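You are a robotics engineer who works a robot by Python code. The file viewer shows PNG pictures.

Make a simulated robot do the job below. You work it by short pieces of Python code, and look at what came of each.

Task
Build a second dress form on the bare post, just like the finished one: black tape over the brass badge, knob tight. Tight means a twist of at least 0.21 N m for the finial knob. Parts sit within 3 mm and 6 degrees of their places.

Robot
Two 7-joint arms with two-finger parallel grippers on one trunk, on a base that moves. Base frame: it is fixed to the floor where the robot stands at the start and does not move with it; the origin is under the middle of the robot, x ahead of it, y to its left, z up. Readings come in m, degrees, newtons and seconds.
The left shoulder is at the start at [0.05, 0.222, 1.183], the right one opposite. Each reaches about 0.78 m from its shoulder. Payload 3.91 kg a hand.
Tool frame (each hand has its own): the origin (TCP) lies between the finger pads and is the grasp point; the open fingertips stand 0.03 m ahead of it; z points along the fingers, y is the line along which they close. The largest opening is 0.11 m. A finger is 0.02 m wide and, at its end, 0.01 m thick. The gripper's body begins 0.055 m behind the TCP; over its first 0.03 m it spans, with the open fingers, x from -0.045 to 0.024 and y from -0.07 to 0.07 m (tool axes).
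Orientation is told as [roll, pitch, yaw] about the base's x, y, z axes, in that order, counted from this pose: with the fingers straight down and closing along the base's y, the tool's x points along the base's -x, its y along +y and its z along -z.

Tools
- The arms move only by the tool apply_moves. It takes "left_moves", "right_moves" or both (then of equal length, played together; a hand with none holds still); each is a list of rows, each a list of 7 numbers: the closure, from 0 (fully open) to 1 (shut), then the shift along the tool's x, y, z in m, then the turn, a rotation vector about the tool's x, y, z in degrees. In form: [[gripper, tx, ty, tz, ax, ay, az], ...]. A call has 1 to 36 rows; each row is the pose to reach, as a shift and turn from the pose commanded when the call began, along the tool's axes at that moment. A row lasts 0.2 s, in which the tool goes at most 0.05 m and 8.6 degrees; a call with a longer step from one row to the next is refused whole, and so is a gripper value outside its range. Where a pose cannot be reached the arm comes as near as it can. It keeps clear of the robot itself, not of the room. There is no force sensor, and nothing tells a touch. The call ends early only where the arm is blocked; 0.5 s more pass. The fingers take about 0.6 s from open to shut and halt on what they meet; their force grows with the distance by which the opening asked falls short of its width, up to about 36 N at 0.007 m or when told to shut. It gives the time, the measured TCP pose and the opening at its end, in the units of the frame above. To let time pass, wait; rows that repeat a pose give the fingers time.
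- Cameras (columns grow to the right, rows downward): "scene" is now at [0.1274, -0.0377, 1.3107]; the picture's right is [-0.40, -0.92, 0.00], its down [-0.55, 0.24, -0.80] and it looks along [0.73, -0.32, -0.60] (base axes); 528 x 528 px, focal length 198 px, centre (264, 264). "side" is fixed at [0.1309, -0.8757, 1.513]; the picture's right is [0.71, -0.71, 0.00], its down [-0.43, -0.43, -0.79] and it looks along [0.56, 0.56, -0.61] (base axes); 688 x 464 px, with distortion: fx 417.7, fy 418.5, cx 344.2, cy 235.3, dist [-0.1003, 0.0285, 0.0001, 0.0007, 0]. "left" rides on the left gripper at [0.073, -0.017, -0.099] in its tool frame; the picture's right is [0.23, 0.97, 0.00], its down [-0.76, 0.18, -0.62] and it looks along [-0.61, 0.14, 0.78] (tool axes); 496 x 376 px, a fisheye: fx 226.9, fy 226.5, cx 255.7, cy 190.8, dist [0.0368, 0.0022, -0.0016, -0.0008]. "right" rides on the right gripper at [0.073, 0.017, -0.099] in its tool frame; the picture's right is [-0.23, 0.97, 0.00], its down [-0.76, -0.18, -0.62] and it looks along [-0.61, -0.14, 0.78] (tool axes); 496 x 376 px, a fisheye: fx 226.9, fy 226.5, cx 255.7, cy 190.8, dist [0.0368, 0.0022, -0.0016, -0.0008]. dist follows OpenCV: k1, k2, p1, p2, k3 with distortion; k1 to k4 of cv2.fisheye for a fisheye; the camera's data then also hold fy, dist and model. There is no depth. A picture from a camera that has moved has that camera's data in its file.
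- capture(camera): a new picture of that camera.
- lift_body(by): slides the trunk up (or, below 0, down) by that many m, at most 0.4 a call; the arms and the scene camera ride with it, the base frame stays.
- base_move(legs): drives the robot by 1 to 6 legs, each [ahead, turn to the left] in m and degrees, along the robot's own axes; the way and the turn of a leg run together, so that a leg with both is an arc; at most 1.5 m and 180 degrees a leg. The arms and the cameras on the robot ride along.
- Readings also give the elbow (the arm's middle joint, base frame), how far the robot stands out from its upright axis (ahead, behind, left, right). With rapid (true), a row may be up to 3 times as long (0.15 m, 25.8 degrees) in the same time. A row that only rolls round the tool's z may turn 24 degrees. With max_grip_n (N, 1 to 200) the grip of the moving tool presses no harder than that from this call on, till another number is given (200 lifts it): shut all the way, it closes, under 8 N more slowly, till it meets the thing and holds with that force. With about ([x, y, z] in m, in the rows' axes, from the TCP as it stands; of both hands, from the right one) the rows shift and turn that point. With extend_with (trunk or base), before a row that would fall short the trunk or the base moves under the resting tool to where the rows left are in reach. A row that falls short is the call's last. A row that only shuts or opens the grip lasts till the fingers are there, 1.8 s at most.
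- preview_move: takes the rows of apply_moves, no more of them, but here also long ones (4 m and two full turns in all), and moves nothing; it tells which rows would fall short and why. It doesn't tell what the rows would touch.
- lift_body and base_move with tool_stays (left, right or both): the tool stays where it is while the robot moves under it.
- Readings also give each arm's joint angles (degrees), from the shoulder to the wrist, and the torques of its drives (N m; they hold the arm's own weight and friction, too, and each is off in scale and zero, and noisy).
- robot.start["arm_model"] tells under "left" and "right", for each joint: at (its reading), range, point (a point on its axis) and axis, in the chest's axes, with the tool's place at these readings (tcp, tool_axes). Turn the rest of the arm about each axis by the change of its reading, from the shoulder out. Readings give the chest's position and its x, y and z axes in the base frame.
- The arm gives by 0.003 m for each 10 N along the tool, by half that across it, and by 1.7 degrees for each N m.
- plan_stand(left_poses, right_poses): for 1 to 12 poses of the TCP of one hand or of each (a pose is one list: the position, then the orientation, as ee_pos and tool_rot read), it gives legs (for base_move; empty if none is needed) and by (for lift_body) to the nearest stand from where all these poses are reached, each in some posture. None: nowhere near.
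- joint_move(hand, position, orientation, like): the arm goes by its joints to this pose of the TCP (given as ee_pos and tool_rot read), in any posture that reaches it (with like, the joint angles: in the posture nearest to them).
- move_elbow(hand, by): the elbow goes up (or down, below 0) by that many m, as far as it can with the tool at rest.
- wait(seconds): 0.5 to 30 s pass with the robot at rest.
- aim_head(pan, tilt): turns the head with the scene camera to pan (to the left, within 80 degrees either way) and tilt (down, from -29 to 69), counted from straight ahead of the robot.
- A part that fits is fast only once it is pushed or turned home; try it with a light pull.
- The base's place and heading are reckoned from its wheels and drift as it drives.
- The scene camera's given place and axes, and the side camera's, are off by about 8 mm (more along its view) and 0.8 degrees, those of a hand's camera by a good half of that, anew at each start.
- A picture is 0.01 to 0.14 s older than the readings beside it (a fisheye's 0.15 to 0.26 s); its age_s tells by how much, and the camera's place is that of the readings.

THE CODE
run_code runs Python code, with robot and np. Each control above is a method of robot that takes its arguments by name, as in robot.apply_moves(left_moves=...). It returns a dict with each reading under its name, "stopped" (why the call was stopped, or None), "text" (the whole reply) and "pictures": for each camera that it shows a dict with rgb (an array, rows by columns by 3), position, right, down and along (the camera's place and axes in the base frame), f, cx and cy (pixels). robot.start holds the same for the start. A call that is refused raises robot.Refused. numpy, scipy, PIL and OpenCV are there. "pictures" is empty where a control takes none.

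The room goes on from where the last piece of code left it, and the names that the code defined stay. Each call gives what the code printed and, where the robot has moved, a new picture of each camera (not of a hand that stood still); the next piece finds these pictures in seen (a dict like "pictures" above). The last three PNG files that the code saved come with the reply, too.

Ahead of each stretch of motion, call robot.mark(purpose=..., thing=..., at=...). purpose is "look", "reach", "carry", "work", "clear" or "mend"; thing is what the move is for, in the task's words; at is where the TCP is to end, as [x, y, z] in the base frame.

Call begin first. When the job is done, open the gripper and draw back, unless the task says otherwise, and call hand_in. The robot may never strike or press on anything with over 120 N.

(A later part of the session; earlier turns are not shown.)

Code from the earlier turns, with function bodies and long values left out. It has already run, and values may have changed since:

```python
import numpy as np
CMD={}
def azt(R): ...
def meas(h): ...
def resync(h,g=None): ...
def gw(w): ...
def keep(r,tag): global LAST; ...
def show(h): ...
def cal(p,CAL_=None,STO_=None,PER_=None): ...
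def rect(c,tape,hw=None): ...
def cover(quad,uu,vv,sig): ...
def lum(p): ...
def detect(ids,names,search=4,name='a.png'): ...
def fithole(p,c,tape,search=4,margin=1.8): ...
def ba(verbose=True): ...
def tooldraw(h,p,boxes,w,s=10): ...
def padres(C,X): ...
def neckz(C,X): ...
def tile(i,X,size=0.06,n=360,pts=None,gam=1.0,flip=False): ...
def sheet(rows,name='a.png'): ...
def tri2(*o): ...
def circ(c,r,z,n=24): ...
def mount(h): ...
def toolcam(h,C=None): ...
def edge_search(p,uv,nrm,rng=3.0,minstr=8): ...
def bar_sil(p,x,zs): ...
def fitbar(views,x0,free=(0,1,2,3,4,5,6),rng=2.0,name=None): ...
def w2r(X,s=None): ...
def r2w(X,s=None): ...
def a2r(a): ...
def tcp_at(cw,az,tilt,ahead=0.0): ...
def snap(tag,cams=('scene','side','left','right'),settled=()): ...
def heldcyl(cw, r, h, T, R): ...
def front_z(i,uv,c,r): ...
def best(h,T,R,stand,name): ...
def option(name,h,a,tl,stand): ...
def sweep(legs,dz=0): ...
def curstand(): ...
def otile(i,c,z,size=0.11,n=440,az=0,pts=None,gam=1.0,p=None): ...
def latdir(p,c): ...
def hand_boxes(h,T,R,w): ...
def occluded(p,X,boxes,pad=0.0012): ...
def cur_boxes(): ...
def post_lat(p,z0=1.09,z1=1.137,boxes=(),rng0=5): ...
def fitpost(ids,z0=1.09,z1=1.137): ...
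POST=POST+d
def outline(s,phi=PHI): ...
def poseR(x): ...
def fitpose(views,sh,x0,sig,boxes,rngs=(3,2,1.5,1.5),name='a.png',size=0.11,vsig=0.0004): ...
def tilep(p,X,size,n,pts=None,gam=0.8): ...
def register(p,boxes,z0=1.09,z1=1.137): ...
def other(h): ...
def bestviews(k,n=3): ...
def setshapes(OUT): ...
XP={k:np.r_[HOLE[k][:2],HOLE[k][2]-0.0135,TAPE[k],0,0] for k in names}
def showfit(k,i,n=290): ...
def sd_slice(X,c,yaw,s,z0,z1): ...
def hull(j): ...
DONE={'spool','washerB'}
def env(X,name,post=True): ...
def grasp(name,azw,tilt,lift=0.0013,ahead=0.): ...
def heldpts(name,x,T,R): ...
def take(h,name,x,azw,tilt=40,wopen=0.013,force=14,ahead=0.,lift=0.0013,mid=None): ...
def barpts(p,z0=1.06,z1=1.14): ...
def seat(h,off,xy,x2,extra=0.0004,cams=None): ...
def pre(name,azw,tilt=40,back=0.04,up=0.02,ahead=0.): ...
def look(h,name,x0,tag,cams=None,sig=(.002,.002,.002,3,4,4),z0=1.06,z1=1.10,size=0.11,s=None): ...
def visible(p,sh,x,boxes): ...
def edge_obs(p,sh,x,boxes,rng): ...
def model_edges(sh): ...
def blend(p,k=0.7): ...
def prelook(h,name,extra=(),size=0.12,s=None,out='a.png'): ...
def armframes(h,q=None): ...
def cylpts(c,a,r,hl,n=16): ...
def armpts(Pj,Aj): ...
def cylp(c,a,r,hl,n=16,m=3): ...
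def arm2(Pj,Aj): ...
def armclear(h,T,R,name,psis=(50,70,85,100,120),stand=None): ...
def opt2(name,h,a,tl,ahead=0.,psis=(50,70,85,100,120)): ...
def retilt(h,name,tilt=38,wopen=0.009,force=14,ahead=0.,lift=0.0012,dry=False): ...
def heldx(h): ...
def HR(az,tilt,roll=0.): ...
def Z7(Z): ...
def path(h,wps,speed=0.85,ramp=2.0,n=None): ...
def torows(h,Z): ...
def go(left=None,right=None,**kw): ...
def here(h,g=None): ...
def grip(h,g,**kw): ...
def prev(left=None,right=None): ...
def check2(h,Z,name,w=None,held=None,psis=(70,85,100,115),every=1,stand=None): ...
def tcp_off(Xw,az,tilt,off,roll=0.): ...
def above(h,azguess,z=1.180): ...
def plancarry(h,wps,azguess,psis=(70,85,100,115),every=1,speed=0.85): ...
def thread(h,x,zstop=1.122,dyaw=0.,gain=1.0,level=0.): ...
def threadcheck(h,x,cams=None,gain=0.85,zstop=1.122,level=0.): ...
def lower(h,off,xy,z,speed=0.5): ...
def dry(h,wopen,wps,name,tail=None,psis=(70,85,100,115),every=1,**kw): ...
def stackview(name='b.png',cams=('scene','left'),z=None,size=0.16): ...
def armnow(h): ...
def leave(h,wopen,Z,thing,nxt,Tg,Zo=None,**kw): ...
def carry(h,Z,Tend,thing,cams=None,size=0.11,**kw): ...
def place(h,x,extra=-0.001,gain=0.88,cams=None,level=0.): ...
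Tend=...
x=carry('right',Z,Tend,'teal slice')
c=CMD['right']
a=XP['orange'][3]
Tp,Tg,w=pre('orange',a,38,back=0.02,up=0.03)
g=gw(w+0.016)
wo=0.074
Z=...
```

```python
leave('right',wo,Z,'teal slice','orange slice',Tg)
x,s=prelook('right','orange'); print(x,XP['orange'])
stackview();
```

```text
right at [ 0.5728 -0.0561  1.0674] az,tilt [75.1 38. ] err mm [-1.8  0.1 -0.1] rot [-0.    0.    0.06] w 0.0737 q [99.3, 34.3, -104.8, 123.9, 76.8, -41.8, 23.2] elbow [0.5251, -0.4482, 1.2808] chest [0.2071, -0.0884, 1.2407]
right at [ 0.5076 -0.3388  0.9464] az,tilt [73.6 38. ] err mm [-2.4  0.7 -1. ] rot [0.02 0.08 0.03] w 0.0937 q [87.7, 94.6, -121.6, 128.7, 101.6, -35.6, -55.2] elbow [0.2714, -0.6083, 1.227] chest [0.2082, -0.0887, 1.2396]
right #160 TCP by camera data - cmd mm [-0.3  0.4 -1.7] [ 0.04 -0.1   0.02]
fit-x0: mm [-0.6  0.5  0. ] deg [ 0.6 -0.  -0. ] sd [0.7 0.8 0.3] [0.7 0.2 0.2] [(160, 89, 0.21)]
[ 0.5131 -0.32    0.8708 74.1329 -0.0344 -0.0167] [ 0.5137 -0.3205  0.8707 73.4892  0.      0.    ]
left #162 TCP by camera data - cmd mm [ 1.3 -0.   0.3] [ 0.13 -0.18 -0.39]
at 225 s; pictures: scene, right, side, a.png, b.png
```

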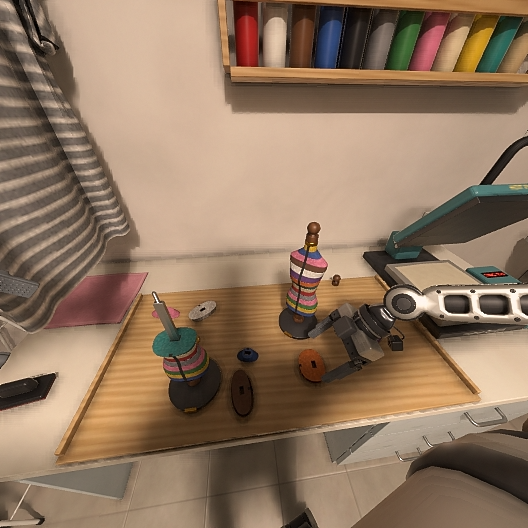

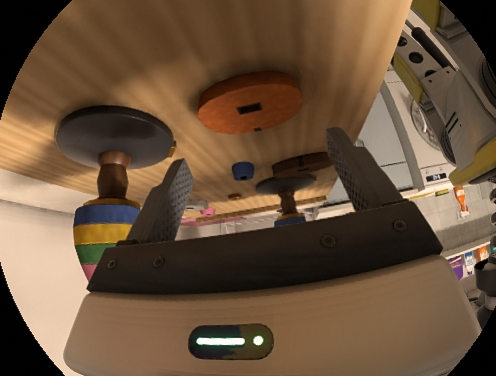

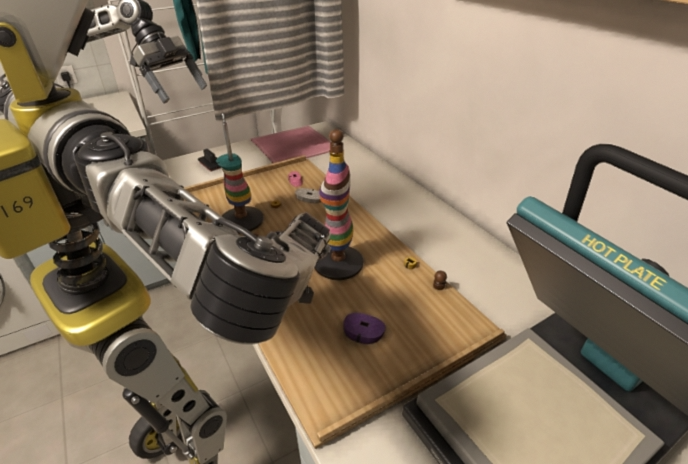

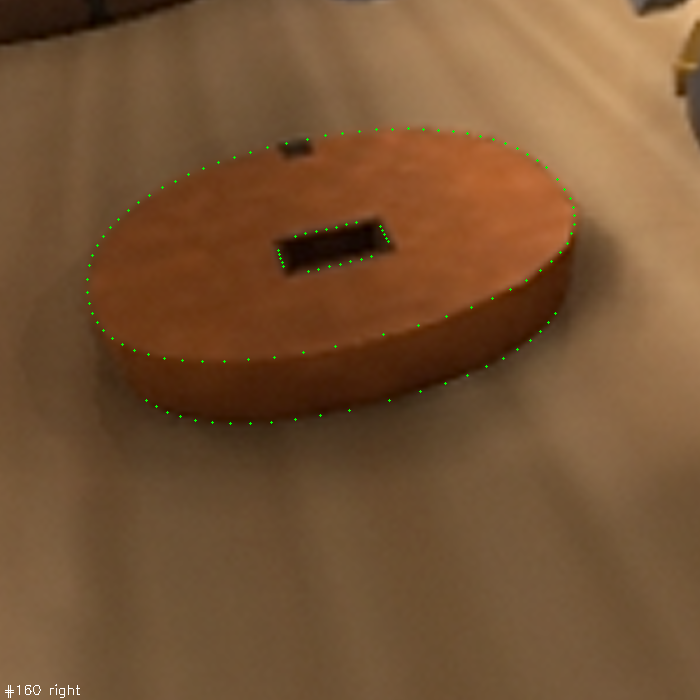

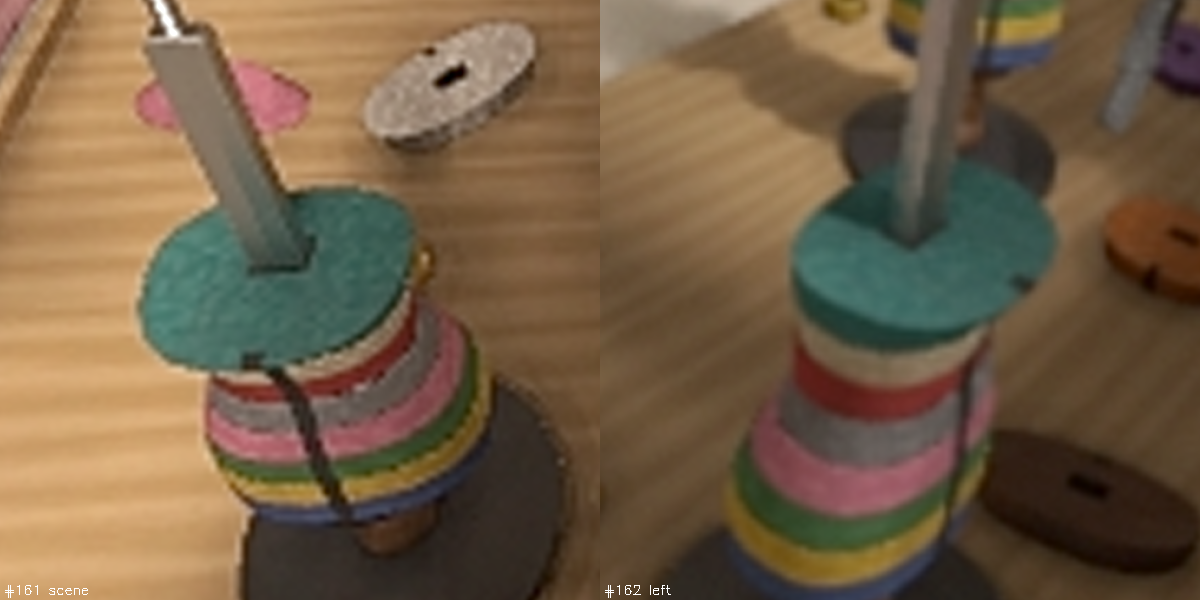

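```python
take('right','orange',x,x[3],tilt=38,wopen=0.013,force=14,lift=0.0025,ahead=0.002)
c=CMD['right']
Z,Tend=plancarry('right',[(c['T']+[0.0,0.004,0.04],c['az'],38,1),((0.522,-0.275,1.10),86,36,1),((0.56,-0.165,1.212),118,36,1)],165,speed=0.85)
```

```text
right at [ 0.5114 -0.3279  0.9024] az,tilt [74.4 38. ] err mm [-1.2  1.6 -0.4] rot [-0.    0.    0.22] w 0.0911 q [82.3, 86.4, -125.2, 123.5, 101.1, -25.9, -57.1] elbow [0.3102, -0.6043, 1.2197] chest [0.2081, -0.0886, 1.2396]
right at [ 0.5112 -0.3279  0.9022] az,tilt [74.4 38. ] err mm [-1.4  1.6 -0.6] rot [-0.    0.    0.22] w 0.0765 q [82.3, 86.4, -125.2, 123.5, 101.1, -25.8, -57.0] elbow [0.3102, -0.6043, 1.2197] chest [0.2082, -0.0886, 1.2396]
expected width 0.0778
 0 [ 0.513 -0.329  0.91 ]   74 38 ref 26 purple 75 tab 9 held:ref 38 | q4 124 q6 -38 q7 -53 mg [20 20 20  4] arm [116 117 117 115]
 1 [ 0.513 -0.327  0.931]   74 38 ref 31 purple 91 tab 30 held:ref 42 | q4 127 q6 -39 q7 -51 mg [ 17  17  17 -30] arm [115 114 114 115]
 2 [ 0.513 -0.322  0.966]   74 37 ref 43 purple 121 tab 65 held:ref 62 | q4 131 q6 -41 q7 -47 mg [ 13  13  11 -15] arm [111 110 111 111]
 3 [ 0.514 -0.312  1.007]   76 37 ref 35 blueS 142 tab 106 held:ref 67 | q4 134 q6 -44 q7 -45 mg [  9   9 -44 -15] arm [ 98  98 100 103]
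 4 [ 0.517 -0.299  1.047]   79 36 ref 35 blueS 164 tab 146 held:ref 67 | q4 136 q6 -48 q7 -44 mg [   8    8 -107  -24] arm [ 97  98  99 101]
 5 [ 0.52  -0.282  1.086]   84 36 ref 40 stack 180 tab 185 held:ref 71 | q4 135 q6 -52 q7 -44 mg [  8   8 -19 -31] arm [90 92 94 99]
 6 [ 0.526 -0.261  1.123]   89 36 ref 49 stack 164 tab 221 held:ref 86 | q4 133 q6 -55 q7 -45 mg [ 11  11   4 -18] arm [88 88 89 91]
 7 [ 0.534 -0.237  1.156]   96 36 ref 54 stack 152 tab 255 held:ref 110 | q4 128 q6 -60 q7 -47 mg [16 16 16 -4] arm [95 95 95 95]
 8 [ 0.543 -0.212  1.184]  103 36 ref 68 post 124 tab 283 held:post 118 | q4 122 q6 -65 q7 -50 mg [22 22 22  9] arm [102 109 109 109]
 9 [ 0.552 -0.187  1.204]  110 36 ref 56 post 98 tab 302 held:post 97 | q4 115 q6 -69 q7 -54 mg [26 29 23 11] arm [ 96 116 126 126]
10 [ 0.56  -0.165  1.212]  118 36 ref 57 post 75 tab 311 held:post 75 | q4 109 q6 -73 q7 -59 mg [23 32 22  9] arm [ 83 111 131 138]
11 [ 0.567 -0.144  1.212]  125 36 post 54 ref 69 tab 311 held:post 54 | q4 103 q6 -76 q7 -64 mg [21 30 21  9] arm [ 67 100 127 144]
12 [ 0.573 -0.124  1.212]  132 36 post 36 ref 87 tab 311 held:post 35 | q4 97 q6 -80 q7 -70 mg [18 27 20  8] arm [ 53  90 122 146]
13 [ 0.579 -0.105  1.212]  139 36 post 25 ref 115 tab 311 held:post 19 | q4 91 q6 -85 q7 -76 mg [14 23 20  8] arm [ 42  81 118 147]
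14 [ 0.584 -0.088  1.212]  147 36 post 19 stack 132 tab 311 held:post 14 | q4 84 q6 -90 q7 -82 mg [10 18 19  8] arm [ 34  74 113 147]
15 [ 0.589 -0.071  1.212]  154 37 post 22 stack 132 tab 311 held:post 19 | q4 77 q6 -95 q7 -88 mg [ 6 14 19  8] arm [ 28  67 110 147]
16 [ 0.592 -0.058  1.212]  160 37 post 31 stack 132 tab 311 held:post 25 | q4 71 q6 -99 q7 -93 mg [ 2  9 15  9] arm [ 34  63 109 147]
17 [ 0.594 -0.051  1.212]  164 37 post 37 stack 132 tab 311 held:post 24 | q4 67 q6 -102 q7 -96 mg [ 0  7 12  9] arm [ 42  63 109 146]
18 [ 0.595 -0.049  1.212]  165 38 post 39 stack 132 tab 311 held:post 24 | q4 66 q6 -103 q7 -97 mg [-1  6 11  9] arm [ 45  64 108 147]
 0 [ 0.595 -0.049  1.162]  165 38 post 31 stack 82 tab 261 | q4 69 q6 -98 q7 -99 mg [ 3 10 16 12] arm [ 39  39  81 120]
 1 [ 0.595 -0.049  1.135]  165 38 post 31 stack 55 tab 234 | q4 70 q6 -96 q7 -100 mg [ 5 12 19 14] arm [ 32  30  66 106]
 2 [ 0.595 -0.049  1.109]  165 38 post 16 stack 28 tab 208 | q4 71 q6 -93 q7 -101 mg [ 7 14 21 16] arm [24 29 52 92]
 3 [ 0.595 -0.049  1.082]  165 38 stack 3 post 7 tab 181 | q4 71 q6 -91 q7 -103 mg [ 8 16 23 17] arm [22 28 39 79]
23 rows: every row is in reach
at 227 s; pictures: scene, right, side
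```

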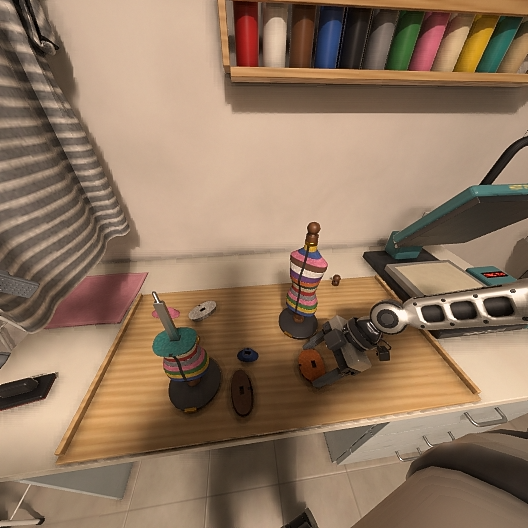

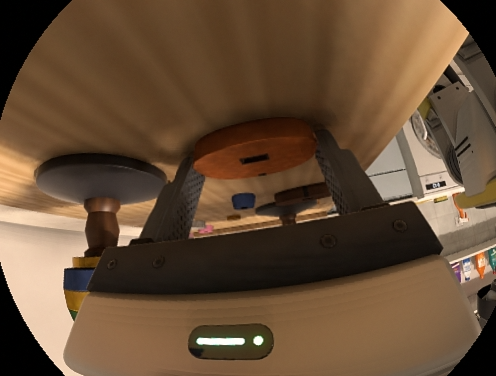

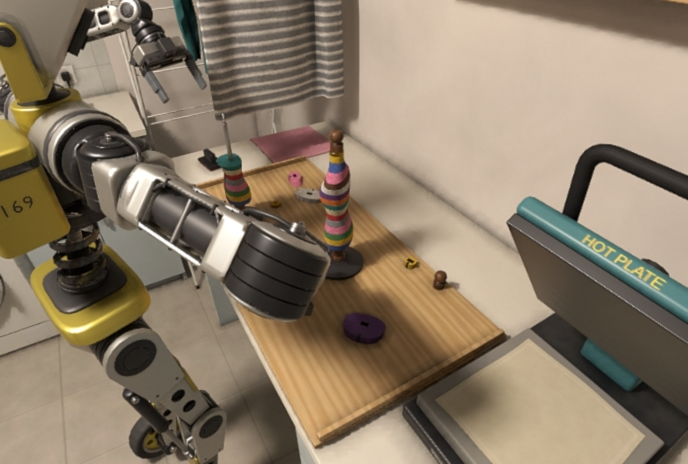

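```python
x=carry('right',Z,Tend,'orange slice'); print(x,((x[:2]-POST)*1000).round(1))
```

```text
right at [ 0.5924 -0.0479  1.2126] az,tilt [165.   38.2] err mm [-2.4  1.   0.5] rot [ 0.05  0.19 -0.3 ] w 0.0765 q [101.9, 7.9, -84.6, 66.5, 137.1, -106.6, -93.3] elbow [0.5573, -0.3189, 1.3033] chest [0.2078, -0.0883, 1.2399]
right #163 TCP by camera data - cmd mm [0.5 0.7 0.2] [ 0.22  0.2  -0.17]
left #165 TCP by camera data - cmd mm [ 1.3 -0.1  0.1] [ 0.14 -0.17 -0.39]
  #163 right post off by -0.7 mm (dir -112), width +0.7
  #164 scene post off by -0.3 mm (dir 106), width +0.7
  #165 left not registered (np.float64(-0.0008681398977250795), array([0.9742, 0.2255, 0.    ]), np.float64(0.002098232280998298))
fit-x0: mm [-0.3 -0.2  0.5] deg [-0.9  0.1 -0.5] sd [0.3 0.2 0.4] [0.5 0.2 0.2] [(163, 98, 0.21), (164, 108, 0.2), (165, 45, 0.26)]
[  0.5841  -0.0476   1.1805 164.1199   0.0908  -0.4582] [ 1.2 -0.7]
at 231 s; pictures: scene, right, side, a.png
```

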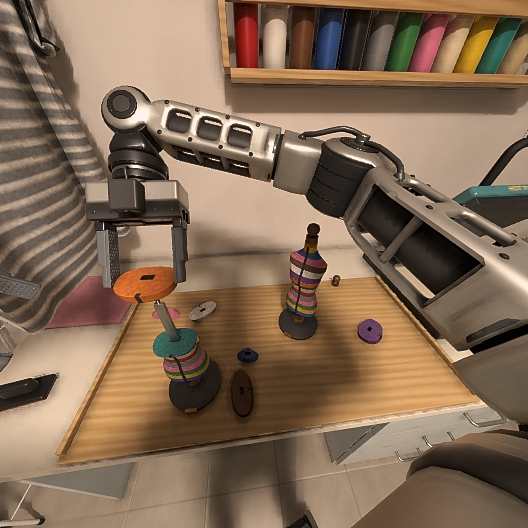

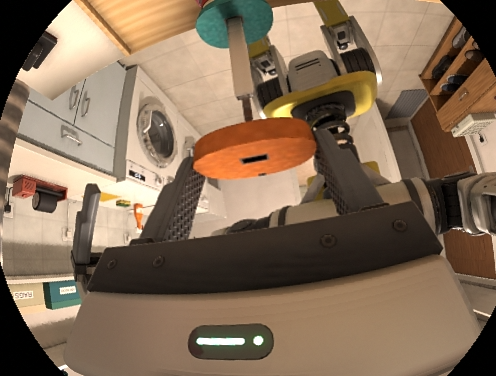

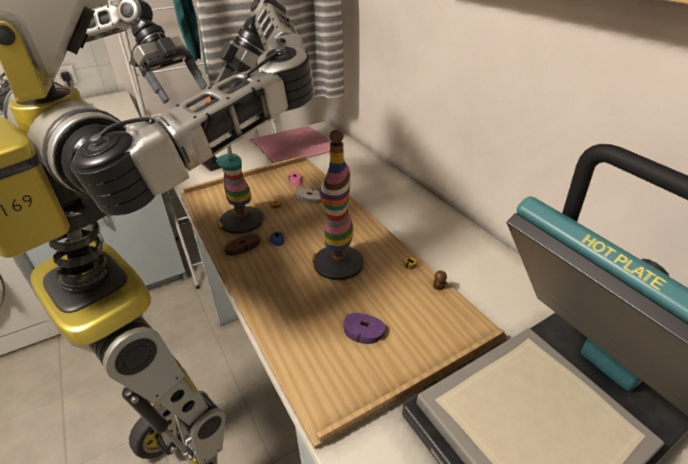

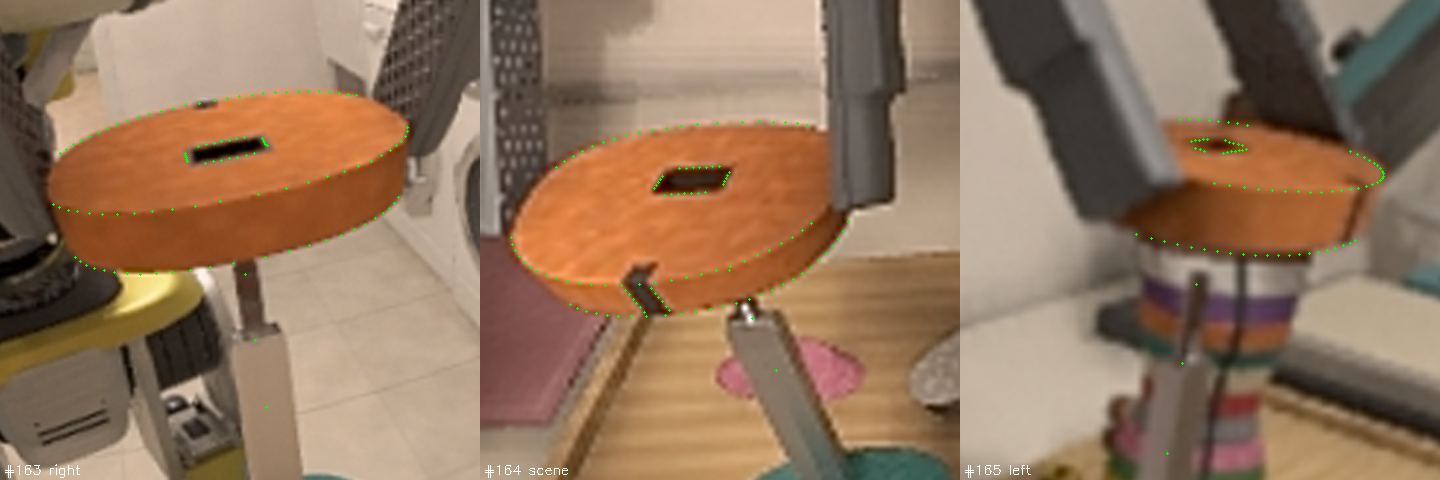

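```python
x[:2]=POST+[0.0017,-0.0007]
off,xy,x2=place('right',x,extra=-0.0015)
DONE.add('orange')
opt2('purple','right',23,38,psis=(85,100,115))
opt2('purple','right',23,25,psis=(85,100,115))
opt2('purple','right',-157,38,psis=(85,100,115))
opt2('purple','right',203,25,psis=(85,100,115))
```

```text
right at [ 0.593  -0.0479  1.1545] az,tilt [165.5  38.2] err mm [-0.4  0.3  0.9] rot [-0.03  0.21 -0.37] w 0.0765 q [96.5, 9.1, -87.5, 70.4, 133.1, -101.6, -95.9] elbow [0.5617, -0.3247, 1.2724] chest [0.2084, -0.0889, 1.2392]
right #166 TCP by camera data - cmd mm [1.6 1.1 0.8] [ 0.07  0.21 -0.21]
left #168 TCP by camera data - cmd mm [ 1.  -0.3  0.4] [ 0.14 -0.2  -0.39]
  #166 right post off by -1.2 mm (dir -111), width +0.7
  #167 scene post off by -0.3 mm (dir 106), width +0.6
  #168 left post off by -1.1 mm (dir 13), width +0.8
fit-x0: mm [0.  0.2 0.4] deg [-0.8  0.2 -0.6] sd [0.3 0.2 0.4] [0.8 0.2 0.2] [(166, 92, 0.21), (167, 91, 0.21), (168, 64, 0.23)]
in [  0.5829  -0.0467   1.1224 164.2093   0.1658  -0.5591] [0.  0.2]
right at [ 0.592  -0.0485  1.0826] az,tilt [165.5  38.2] err mm [-1.4 -0.2  3.7] rot [ 0.13  0.17 -0.29] w 0.0765 q [89.9, 9.8, -92.1, 72.2, 128.1, -95.1, -100.0] elbow [0.5631, -0.3262, 1.2413] chest [0.2064, -0.0873, 1.2416]
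right #169 TCP by camera data - cmd mm [0.7 0.  3. ] [ 0.27  0.18 -0.23]
fit-x0: mm [-1.6  0.3  0.9] deg [-0.1  0.4 -0.4] sd [0.6 0.5 0.5] [0.8 0.3 0.2] [(169, 88, 0.2), (170, 65, 0.25)]
seat [  0.5814  -0.0466   1.0497 164.9197   0.3616  -0.3515]
{'wrist': {'post': 96, 'ref': 230}, 'fore': {'post': 98, 'ref': 36}, 'elbow': {'post': 236, 'ref': 28}, 'upper': {'post': 244, 'ref': 103}}
===== purple right 23 > -15 tilt 38 w 0.0818
pick [ 0.534 -0.528  0.902] hand [('rim', 68), ('hot', 82), ('ref', 103)]
  psi85 mg13 wrist/hot 123 q=[-53, 53, 35, 111, 81, -43, -34]
  psi100 mg0 wrist/hot 123 q=[-66, 63, 37, 111, 88, -31, -32]
  psi115 mg-21 wrist/hot 123 q=[-88, 72, 49, 111, 98, -18, -34]
above [ 0.573 -0.043  1.211] hand [('post', 40), ('stack', 117), ('towel', 180)]
  psi85 mg-10 elbow/ref 76 q=[97, -1, -72, 109, 67, -125, 114]
  psi100 mg1 elbow/ref 121 q=[109, 2, -81, 109, 78, -113, 118]
  psi115 mg14 elbow/ref 187 q=[121, 3, -91, 109, 87, -101, 120]
seat [ 0.573 -0.043  1.093] hand [('post', 8), ('stack', 8), ('pbase', 123)]
  psi85 mg-1 elbow/ref 53 q=[86, 1, -87, 114, 55, -117, 120]
  psi100 mg9 elbow/ref 71 q=[98, 1, -96, 114, 66, -106, 127]
  psi115 mg21 fore/post 109 q=[111, -1, -104, 114, 74, -94, 131]
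===== purple right 23 > -15 tilt 25 w 0.0818
pick [ 0.54  -0.525  0.903] hand [('rim', 90), ('hot', 97), ('ref', 101)]
  psi85 mg18 wrist/hot 122 q=[-48, 61, 31, 112, 72, -55, -19]
  psi100 mg1 wrist/hot 124 q=[-65, 71, 38, 112, 77, -43, -14]
  psi115 mg-36 wrist/hot 125 q=[-102, 79, 65, 112, 83, -31, -11]
above [ 0.58  -0.045  1.213] hand [('post', 40), ('stack', 117), ('towel', 176)]
  psi85 mg-2 elbow/ref 75 q=[100, 3, -71, 103, 80, -118, 111]
  psi100 mg9 elbow/ref 130 q=[111, 6, -82, 103, 90, -106, 112]
  psi115 mg21 elbow/ref 195 q=[122, 7, -92, 103, 99, -94, 111]
seat [ 0.58  -0.045  1.095] hand [('post', 3), ('stack', 8), ('pbase', 123)]
  psi85 mg6 elbow/ref 38 q=[88, 5, -84, 109, 68, -108, 116]
  psi100 mg18 elbow/ref 74 q=[100, 6, -94, 109, 77, -97, 120]
  psi115 mg26 wrist/post 99 q=[112, 4, -104, 109, 86, -84, 122]
===== purple right -157 > 165 tilt 38 w 0.0818
pick [ 0.554 -0.52   0.902] hand [('ref', 51), ('neck', 55), ('knob', 63)]
  psi85 mg-4 wrist/ref 55 q=[44, 60, -60, 81, 68, -113, 177]
  psi100 mg-7 wrist/ref 55 q=[63, 63, -89, 81, 80, -104, 180]
  psi115 mg-7 wrist/ref 55 q=[83, 60, -118, 81, 92, -94, -180]
above [ 0.594 -0.049  1.211] hand [('post', 40), ('stack', 117), ('towel', 174)]
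  psi85 mg6 elbow/ref 64 q=[99, 8, -80, 66, 133, -109, -91]
  psi100 mg11 elbow/ref 109 q=[107, 8, -93, 66, 143, -103, -98]
  psi115 mg9 fore/ref 147 q=[115, 7, -107, 66, 155, -99, -105]
seat [ 0.594 -0.049  1.093] hand [('post', 7), ('stack', 8), ('pbase', 123)]
  psi85 mg15 fore/ref 31 q=[87, 10, -85, 72, 124, -99, -97]
  psi100 mg22 elbow/ref 45 q=[96, 10, -99, 72, 135, -93, -103]
  psi115 mg16 fore/ref 85 q=[104, 7, -113, 72, 147, -87, -110]
===== purple right 203 > 165 tilt 25 w 0.0818
pick [ 0.547 -0.522  0.903] hand [('ref', 64), ('knob', 85), ('rim', 90)]
  psi85 mg-5 wrist/ref 64 q=[31, 68, -46, 92, 69, -103, 178]
  psi100 mg-7 wrist/ref 64 q=[60, 72, -84, 92, 80, -93, -179]
  psi115 mg-6 wrist/ref 63 q=[91, 69, -124, 92, 90, -82, -178]
above [ 0.588 -0.047  1.213] hand [('post', 40), ('stack', 117), ('towel', 174)]
  psi85 mg8 elbow/ref 75 q=[101, 9, -77, 75, 123, -107, -87]
  psi100 mg15 elbow/ref 126 q=[110, 10, -91, 75, 134, -99, -93]
  psi115 mg19 fore/ref 168 q=[119, 8, -104, 75, 145, -93, -100]
seat [ 0.588 -0.047  1.095] hand [('post', 1), ('stack', 8), ('pbase', 123)]
  psi85 mg18 elbow/ref 28 q=[89, 11, -84, 82, 113, -96, -90]
  psi100 mg27 elbow/ref 60 q=[99, 11, -97, 82, 125, -87, -94]
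  psi115 mg27 wrist/post 97 q=[109, 9, -111, 82, 136, -80, -101]
at 235 s; pictures: scene, right, side, b.png, a.png
```

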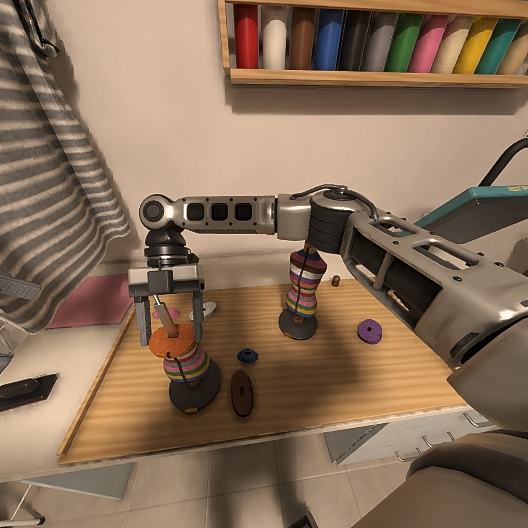

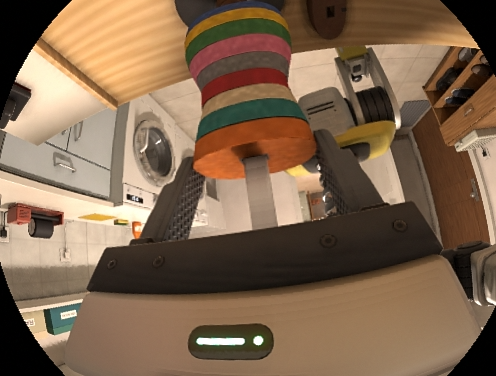

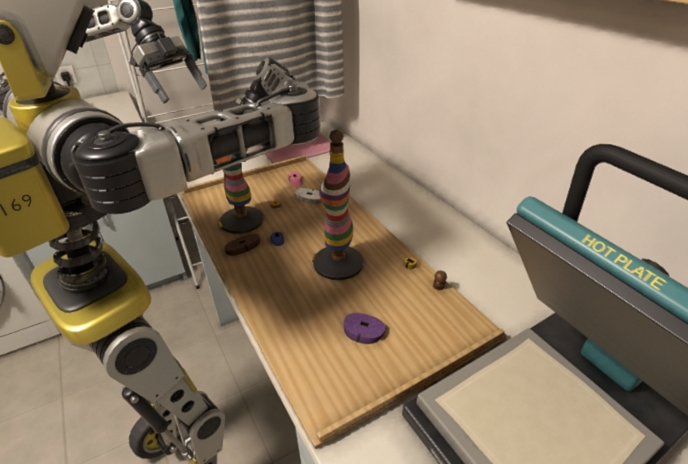

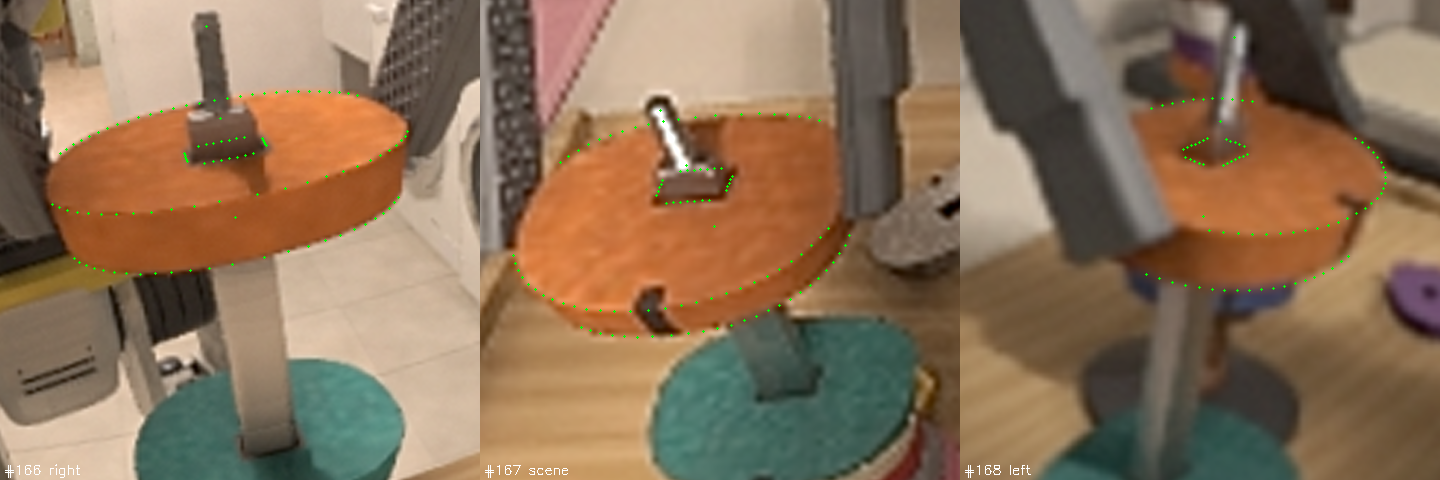

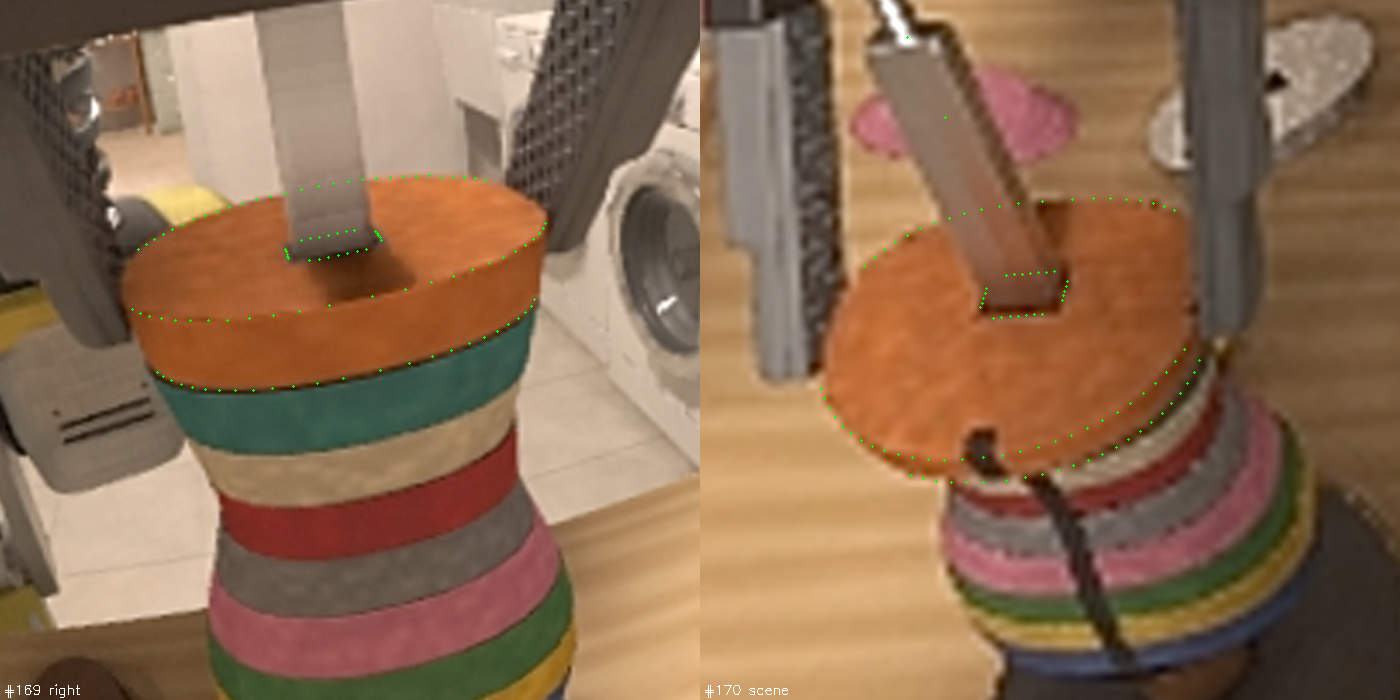

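```python
c=CMD['right']; a=XP['purple'][3]+180; Tp,Tg,w=pre('purple',a,29,back=0.02,up=0.03); g=gw(w+0.016); print(Tp,Tg,w)
wo=0.094
Z=dry('right',wo,[(c['T']+[0.006,-0.0015,0.05],c['az'],38,gw(wo)),(c['T']+[0.007,-0.006,0.128],c['az']-3,38,gw(wo)),((0.563,-0.165,1.218),120,35,g),((0.515,-0.30,1.115),85,32,g),((0.505,-0.44,1.02),58,30,g),(Tp,a2r(a),29,g)],'purple',tail=[np.r_[Tg,a2r(a),29,g]],speed=0.9)
```

```text
[ 0.5291 -0.53    0.9504] [ 0.538  -0.5262  0.9029] 0.0817779969969927
 0 [ 0.595 -0.048  1.088]  165 38 post 7 stack 7 tab 187 | q4 71 q6 -92 q7 -103 mg [ 8 15 22 17] arm [25 32 43 83]
 1 [ 0.598 -0.049  1.114]  165 38 post 22 stack 22 tab 213 | q4 69 q6 -95 q7 -103 mg [ 5 13 20 16] arm [27 31 56 96]
 2 [ 0.6   -0.051  1.158]  165 38 post 39 stack 65 tab 257 | q4 68 q6 -99 q7 -101 mg [ 2 10 16 13] arm [ 41  40  80 118]
 3 [ 0.6   -0.053  1.203]  163 38 post 42 stack 109 tab 302 | q4 66 q6 -102 q7 -97 mg [ 0  7 13 10] arm [ 43  60 105 141]
 4 [ 0.597 -0.069  1.212]  155 37 post 34 stack 118 tab 311 | q4 73 q6 -97 q7 -91 mg [ 4 11 17  8] arm [ 31  67 109 146]
 5 [ 0.59  -0.087  1.215]  148 37 post 27 stack 121 tab 314 | q4 81 q6 -92 q7 -84 mg [ 9 17 19  8] arm [ 35  75 114 148]
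 6 [ 0.584 -0.107  1.216]  140 36 post 31 ref 119 tab 315 | q4 89 q6 -86 q7 -77 mg [13 21 19  8] arm [ 44  83 120 150]
 7 [ 0.576 -0.127  1.217]  133 36 post 41 ref 90 tab 316 | q4 96 q6 -82 q7 -71 mg [16 25 20  8] arm [ 58  94 126 150]
 8 [ 0.569 -0.149  1.218]  125 35 post 58 ref 73 tab 316 | q4 102 q6 -78 q7 -65 mg [19 29 21  9] arm [ 73 106 133 150]
 9 [ 0.561 -0.172  1.217]  117 34 ref 64 post 81 tab 316 | q4 108 q6 -74 q7 -59 mg [22 32 22 10] arm [ 91 119 138 144]
10 [ 0.55  -0.198  1.205]  110 34 ref 62 post 106 tab 303 | q4 116 q6 -70 q7 -54 mg [24 28 24 12] arm [104 123 130 130]
11 [ 0.537 -0.226  1.181]  102 33 ref 77 post 137 tab 279 | q4 123 q6 -66 q7 -50 mg [20 20 20  5] arm [110 114 114 113]
12 [ 0.525 -0.257  1.152]   95 32 ref 53 stack 159 tab 250 | q4 130 q6 -62 q7 -47 mg [ 14  14  13 -10] arm [104 104 104 105]
13 [ 0.517 -0.289  1.123]   87 32 ref 56 stack 187 tab 221 | q4 134 q6 -59 q7 -45 mg [ 10  10 -16 -29] arm [106 107 109 112]
14 [ 0.512 -0.324  1.098]   80 31 ref 32 blueS 221 tab 196 | q4 135 q6 -58 q7 -45 mg [   8    8  -90 -105] arm [124 126 129 134]
15 [ 0.509 -0.361  1.073]   73 31 ref 31 hot 209 tab 171 | q4 134 q6 -57 q7 -47 mg [  9  -1 -61 -92] arm [155 157 158 158]
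16 [ 0.506 -0.398  1.049]   67 30 ref 56 hot 182 tab 147 | q4 132 q6 -56 q7 -48 mg [ 12  -2 -45 -81] arm [175 175 175 172]
17 [ 0.505 -0.434  1.025]   59 30 ref 82 hot 161 tab 122 | q4 128 q6 -54 q7 -48 mg [ 15  -2 -35 -70] arm [164 164 163 162]
18 [ 0.506 -0.46   1.005]   52 29 ref 108 hot 150 tab 103 | q4 126 q6 -52 q7 -45 mg [ 18  -1 -29 -63] arm [150 150 150 149]
19 [ 0.509 -0.484  0.987]   44 29 ref 131 hot 139 tab 85 | q4 123 q6 -50 q7 -41 mg [ 19   1 -24 -57] arm [140 140 140 140]
20 [ 0.515 -0.504  0.972]   36 29 hot 124 ref 130 tab 70 | q4 120 q6 -47 q7 -35 mg [ 20   3 -21 -53] arm [132 133 133 132]
21 [ 0.522 -0.52   0.959]   29 29 rim 113 hot 115 tab 57 | q4 118 q6 -44 q7 -27 mg [ 21   5 -17 -49] arm [127 127 127 127]
22 [ 0.527 -0.528  0.952]   24 29 rim 102 hot 110 tab 50 | q4 117 q6 -43 q7 -21 mg [ 22   6 -15 -48] arm [125 125 126 126]
23 [ 0.529 -0.53   0.95 ]   23 29 rim 99 hot 108 tab 48 | q4 117 q6 -43 q7 -19 mg [ 22   7 -15 -48] arm [125 125 125 125]
24 [ 0.538 -0.526  0.903]   23 29 rim 86 hot 93 tab 1 | q4 111 q6 -39 q7 -18 mg [ 27  16   0 -31] arm [123 123 124 125]
25 rows: every row is in reach
at 235 s; pictures: scene, side
```

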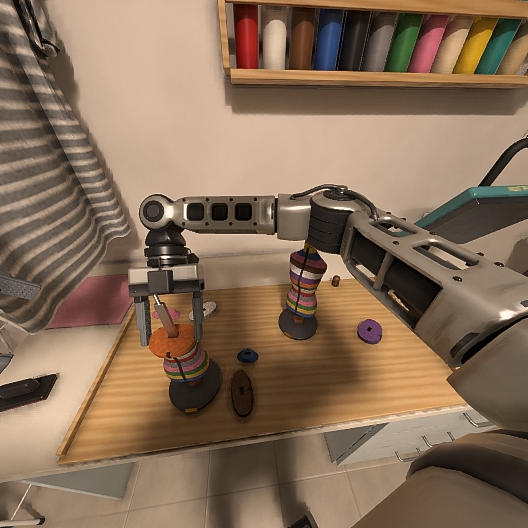

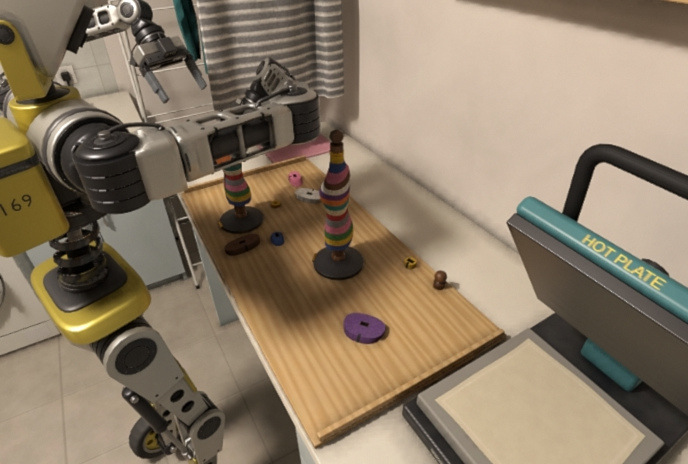

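```python
leave('right',wo,Z,'orange slice','purple slice',Tg)
x,s=prelook('right','purple'); print(x,XP['purple'])
stackview(size=0.2);
```

```text
right at [ 0.5912 -0.0458  1.0787] az,tilt [166.2  38.3] err mm [-2.2  2.5 -0.2] rot [-0.    0.31  0.33] w 0.0936 q [89.6, 9.5, -92.1, 72.0, 127.9, -95.3, -100.4] elbow [0.5661, -0.3287, 1.2373] chest [0.2069, -0.0871, 1.2413]
right at [ 0.529  -0.5291  0.9507] az,tilt [22.8 28.9] err mm [-0.1  0.9  0.3] rot [ 0.04  0.13 -0.17] w 0.0977 q [95.8, 113.4, -120.2, 117.8, 85.4, -41.4, -18.9] elbow [0.1741, -0.5931, 1.2236] chest [0.2086, -0.0884, 1.243]
right #171 TCP by camera data - cmd mm [-1.8 -0.4 -1.3] [0.05 0.07 0.02]
fit-x0: mm [-1.   0.1  0.1] deg [-0.3 -0.   0.1] sd [0.7 0.7 0.3] [0.2 0.2 0.2] [(171, 130, 0.21)]
[   0.5412   -0.524     0.8709 -157.3319   -0.0289    0.0536] [   0.5423   -0.5241    0.8708 -157.0292    0.        0.    ]
left #173 TCP by camera data - cmd mm [ 1.2 -0.   0.4] [ 0.14 -0.19 -0.39]
at 241 s; pictures: scene, right, side, a.png, b.png
```

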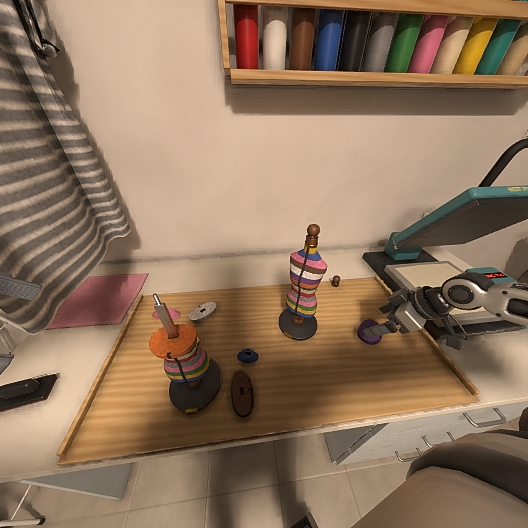

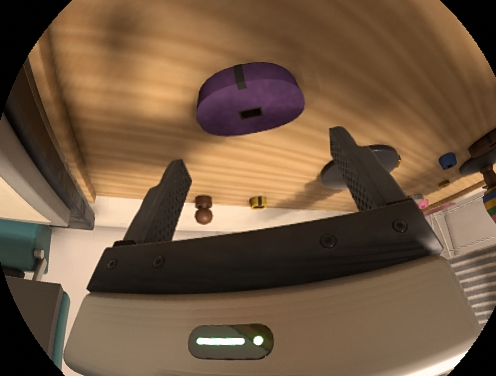

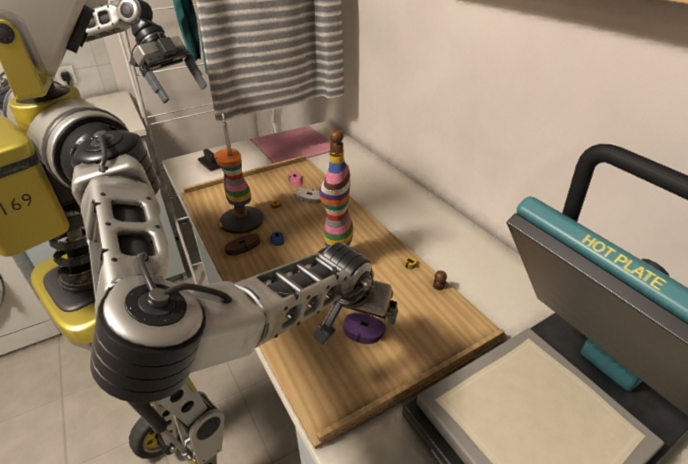

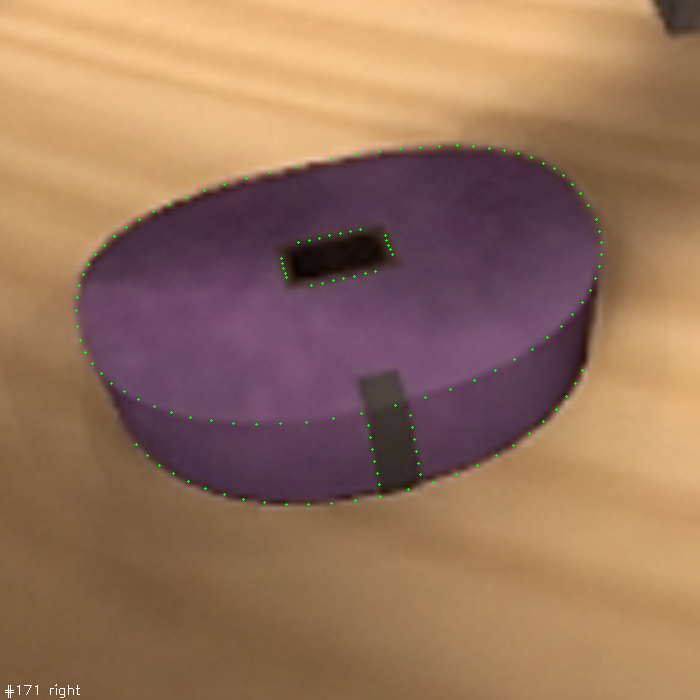

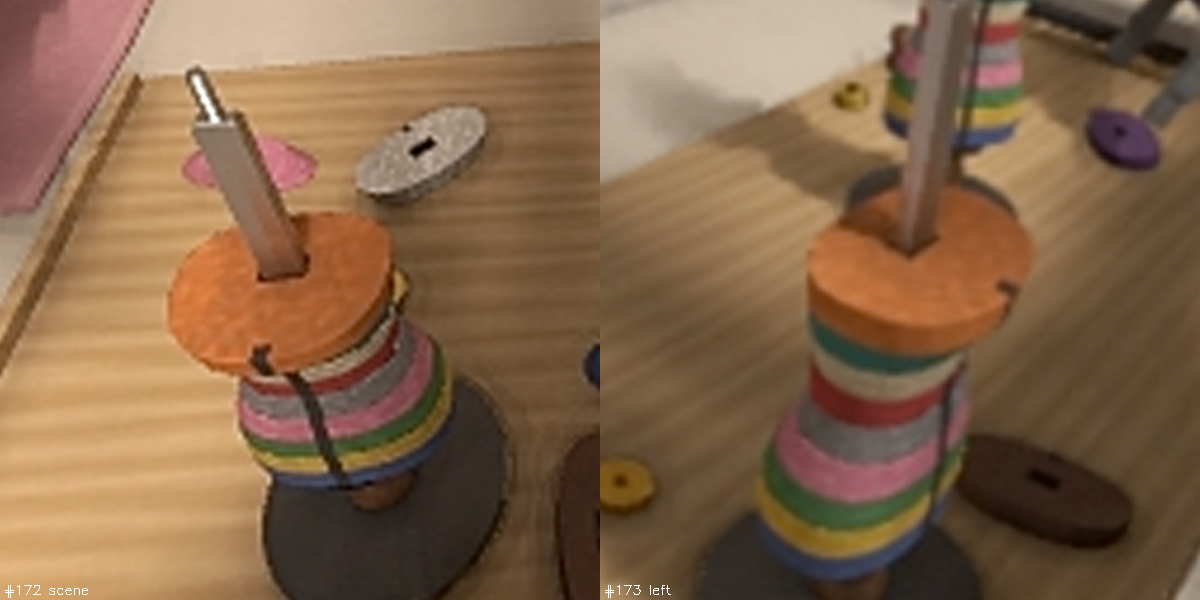

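```python
take('right','purple',x,x[3]+180,tilt=29,wopen=0.013,force=14,lift=0.003,ahead=0.002)
c=CMD['right']
Z,Tend=plancarry('right',[(c['T']+[0.002,0.002,0.04],c['az'],29,1),((0.565,-0.495,1.15),20,26,1),((0.585,-0.36,1.272),14,22,1),((0.585,-0.18,1.255),2,25,1)],-15,speed=0.85)
```

```text
right at [ 0.5349 -0.5259  0.9042] az,tilt [22.6 28.8] err mm [-0.7  1.  -0.4] rot [ 0.08  0.25 -0.12] w 0.0954 q [91.5, 105.9, -127.1, 113.0, 82.5, -29.4, -14.9] elbow [0.2126, -0.6017, 1.2292] chest [0.2086, -0.0884, 1.243]
right at [ 0.535  -0.5259  0.9047] az,tilt [22.6 28.8] err mm [-0.6  1.   0.1] rot [ 0.08  0.25 -0.12] w 0.0808 q [91.5, 106.0, -126.9, 113.0, 82.5, -29.5, -14.9] elbow [0.2113, -0.6009, 1.2297] chest [0.2087, -0.0884, 1.243]
expected width 0.0818
 0 [ 0.536 -0.527  0.911]   22 29 rim 91 hot 95 tab 9 held:rim 108 | q4 113 q6 -39 q7 -17 mg [ 26  14  -3 -34] arm [124 125 125 126]
 1 [ 0.537 -0.526  0.931]   22 29 rim 102 hot 103 tab 29 held:rim 110 | q4 115 q6 -41 q7 -16 mg [ 24  11  -9 -42] arm [125 125 126 126]
 2 [ 0.539 -0.523  0.965]   22 28 hot 112 ref 114 tab 63 held:ref 117 | q4 118 q6 -43 q7 -15 mg [ 23   6 -18 -54] arm [126 126 127 127]
 3 [ 0.543 -0.52   1.005]   22 28 ref 109 hot 114 tab 102 held:ref 117 | q4 121 q6 -47 q7 -13 mg [ 21   0 -29 -63] arm [128 129 129 129]
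 4 [ 0.549 -0.516  1.044]   21 28 ref 110 hot 117 tab 142 held:ref 115 | q4 123 q6 -50 q7 -10 mg [ 20  -6 -39 -70] arm [132 133 133 131]
 5 [ 0.555 -0.51   1.084]   21 27 ref 97 hot 121 tab 181 held:ref 107 | q4 123 q6 -54 q7 -8 mg [ 18 -14 -49 -76] arm [138 138 138 136]
 6 [ 0.561 -0.502  1.123]   20 26 ref 86 hot 128 tab 220 held:ref 97 | q4 123 q6 -58 q7 -5 mg [ 17 -25 -59 -80] arm [147 147 145 143]
 7 [ 0.567 -0.491  1.161]   19 25 ref 78 hot 139 tab 258 held:ref 89 | q4 122 q6 -63 q7 -2 mg [ 14 -39 -68 -84] arm [156 157 157 155]
 8 [ 0.572 -0.471  1.195]   18 24 ref 77 hot 160 tab 293 held:ref 80 | q4 121 q6 -67 q7 2 mg [ 14 -59 -78 -88] arm [169 173 175 177]
 9 [ 0.577 -0.445  1.226]   17 23 ref 63 hot 186 tab 323 held:ref 67 | q4 120 q6 -71 q7 9 mg [ 18 -85 -88 -92] arm [175 185 195 203]
10 [ 0.581 -0.414  1.251]   16 22 ref 57 hot 218 tab 349 held:ref 49 | q4 119 q6 -76 q7 17 mg [  14 -114 -100  -98] arm [172 191 211 230]
11 [ 0.585 -0.378  1.269]   14 22 ref 65 hot 255 tab 366 held:ref 45 | q4 118 q6 -80 q7 26 mg [  10   15 -114 -105] arm [156 186 217 249]
12 [ 0.585 -0.338  1.272]   12 22 ref 59 post 248 tab 369 held:ref 43 | q4 120 q6 -82 q7 38 mg [  7  20   5 -10] arm [142 164 203 248]
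13 [ 0.585 -0.298  1.269]   10 22 ref 53 post 210 tab 366 held:ref 47 | q4 122 q6 -85 q7 50 mg [ 4 17 20  2] arm [147 148 178 233]
14 [ 0.585 -0.258  1.265]    7 23 ref 62 post 172 tab 362 held:ref 66 | q4 122 q6 -88 q7 62 mg [ 0 13 21 14] arm [154 155 164 213]
15 [ 0.585 -0.218  1.26 ]    5 24 ref 87 post 133 tab 358 held:ref 96 | q4 122 q6 -92 q7 73 mg [-4  9 22 22] arm [127 174 173 203]
16 [ 0.585 -0.178  1.255]    1 25 post 97 ref 119 tab 352 held:post 105 | q4 120 q6 -96 q7 84 mg [-8  6 19 24] arm [ 82 149 205 213]
17 [ 0.584 -0.139  1.246]   -2 26 post 63 stack 151 tab 344 held:post 69 | q4 117 q6 -100 q7 93 mg [-11   2  15  27] arm [ 45 114 179 230]
18 [ 0.581 -0.1    1.235]   -6 27 post 38 stack 140 tab 332 held:post 37 | q4 113 q6 -103 q7 103 mg [-14  -1  11  24] arm [ 37  84 155 214]
19 [ 0.579 -0.069  1.224]  -11 28 post 30 stack 128 tab 321 held:post 27 | q4 109 q6 -106 q7 110 mg [-16  -4   9  21] arm [ 58  72 136 202]
20 [ 0.577 -0.05   1.216]  -14 28 post 37 stack 121 tab 314 held:post 28 | q4 106 q6 -107 q7 113 mg [-16  -5   7  19] arm [ 68  74 130 196]
21 [ 0.576 -0.044  1.214]  -15 29 post 41 stack 119 tab 312 held:post 25 | q4 105 q6 -108 q7 115 mg [-17  -5   7  19] arm [ 73  76 128 193]
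 0 [ 0.576 -0.044  1.164]  -15 29 post 33 stack 69 tab 262 | q4 108 q6 -104 q7 118 mg [-13  -2  10  23] arm [ 58  54 106 162]
 1 [ 0.576 -0.044  1.142]  -15 29 post 33 stack 47 tab 239 | q4 109 q6 -102 q7 120 mg [-11   0  12  24] arm [ 50  48  95 143]
 2 [ 0.576 -0.044  1.119]  -15 29 post 17 stack 24 tab 217 | q4 110 q6 -101 q7 121 mg [-9  2 14 26] arm [ 43  44  85 125]
 3 [ 0.576 -0.044  1.097]  -15 29 stack 3 post 4 tab 195 | q4 111 q6 -99 q7 123 mg [-7  4 15 25] arm [ 40  43  74 105]
26 rows: every row is in reach
at 243 s; pictures: scene, right, side
```

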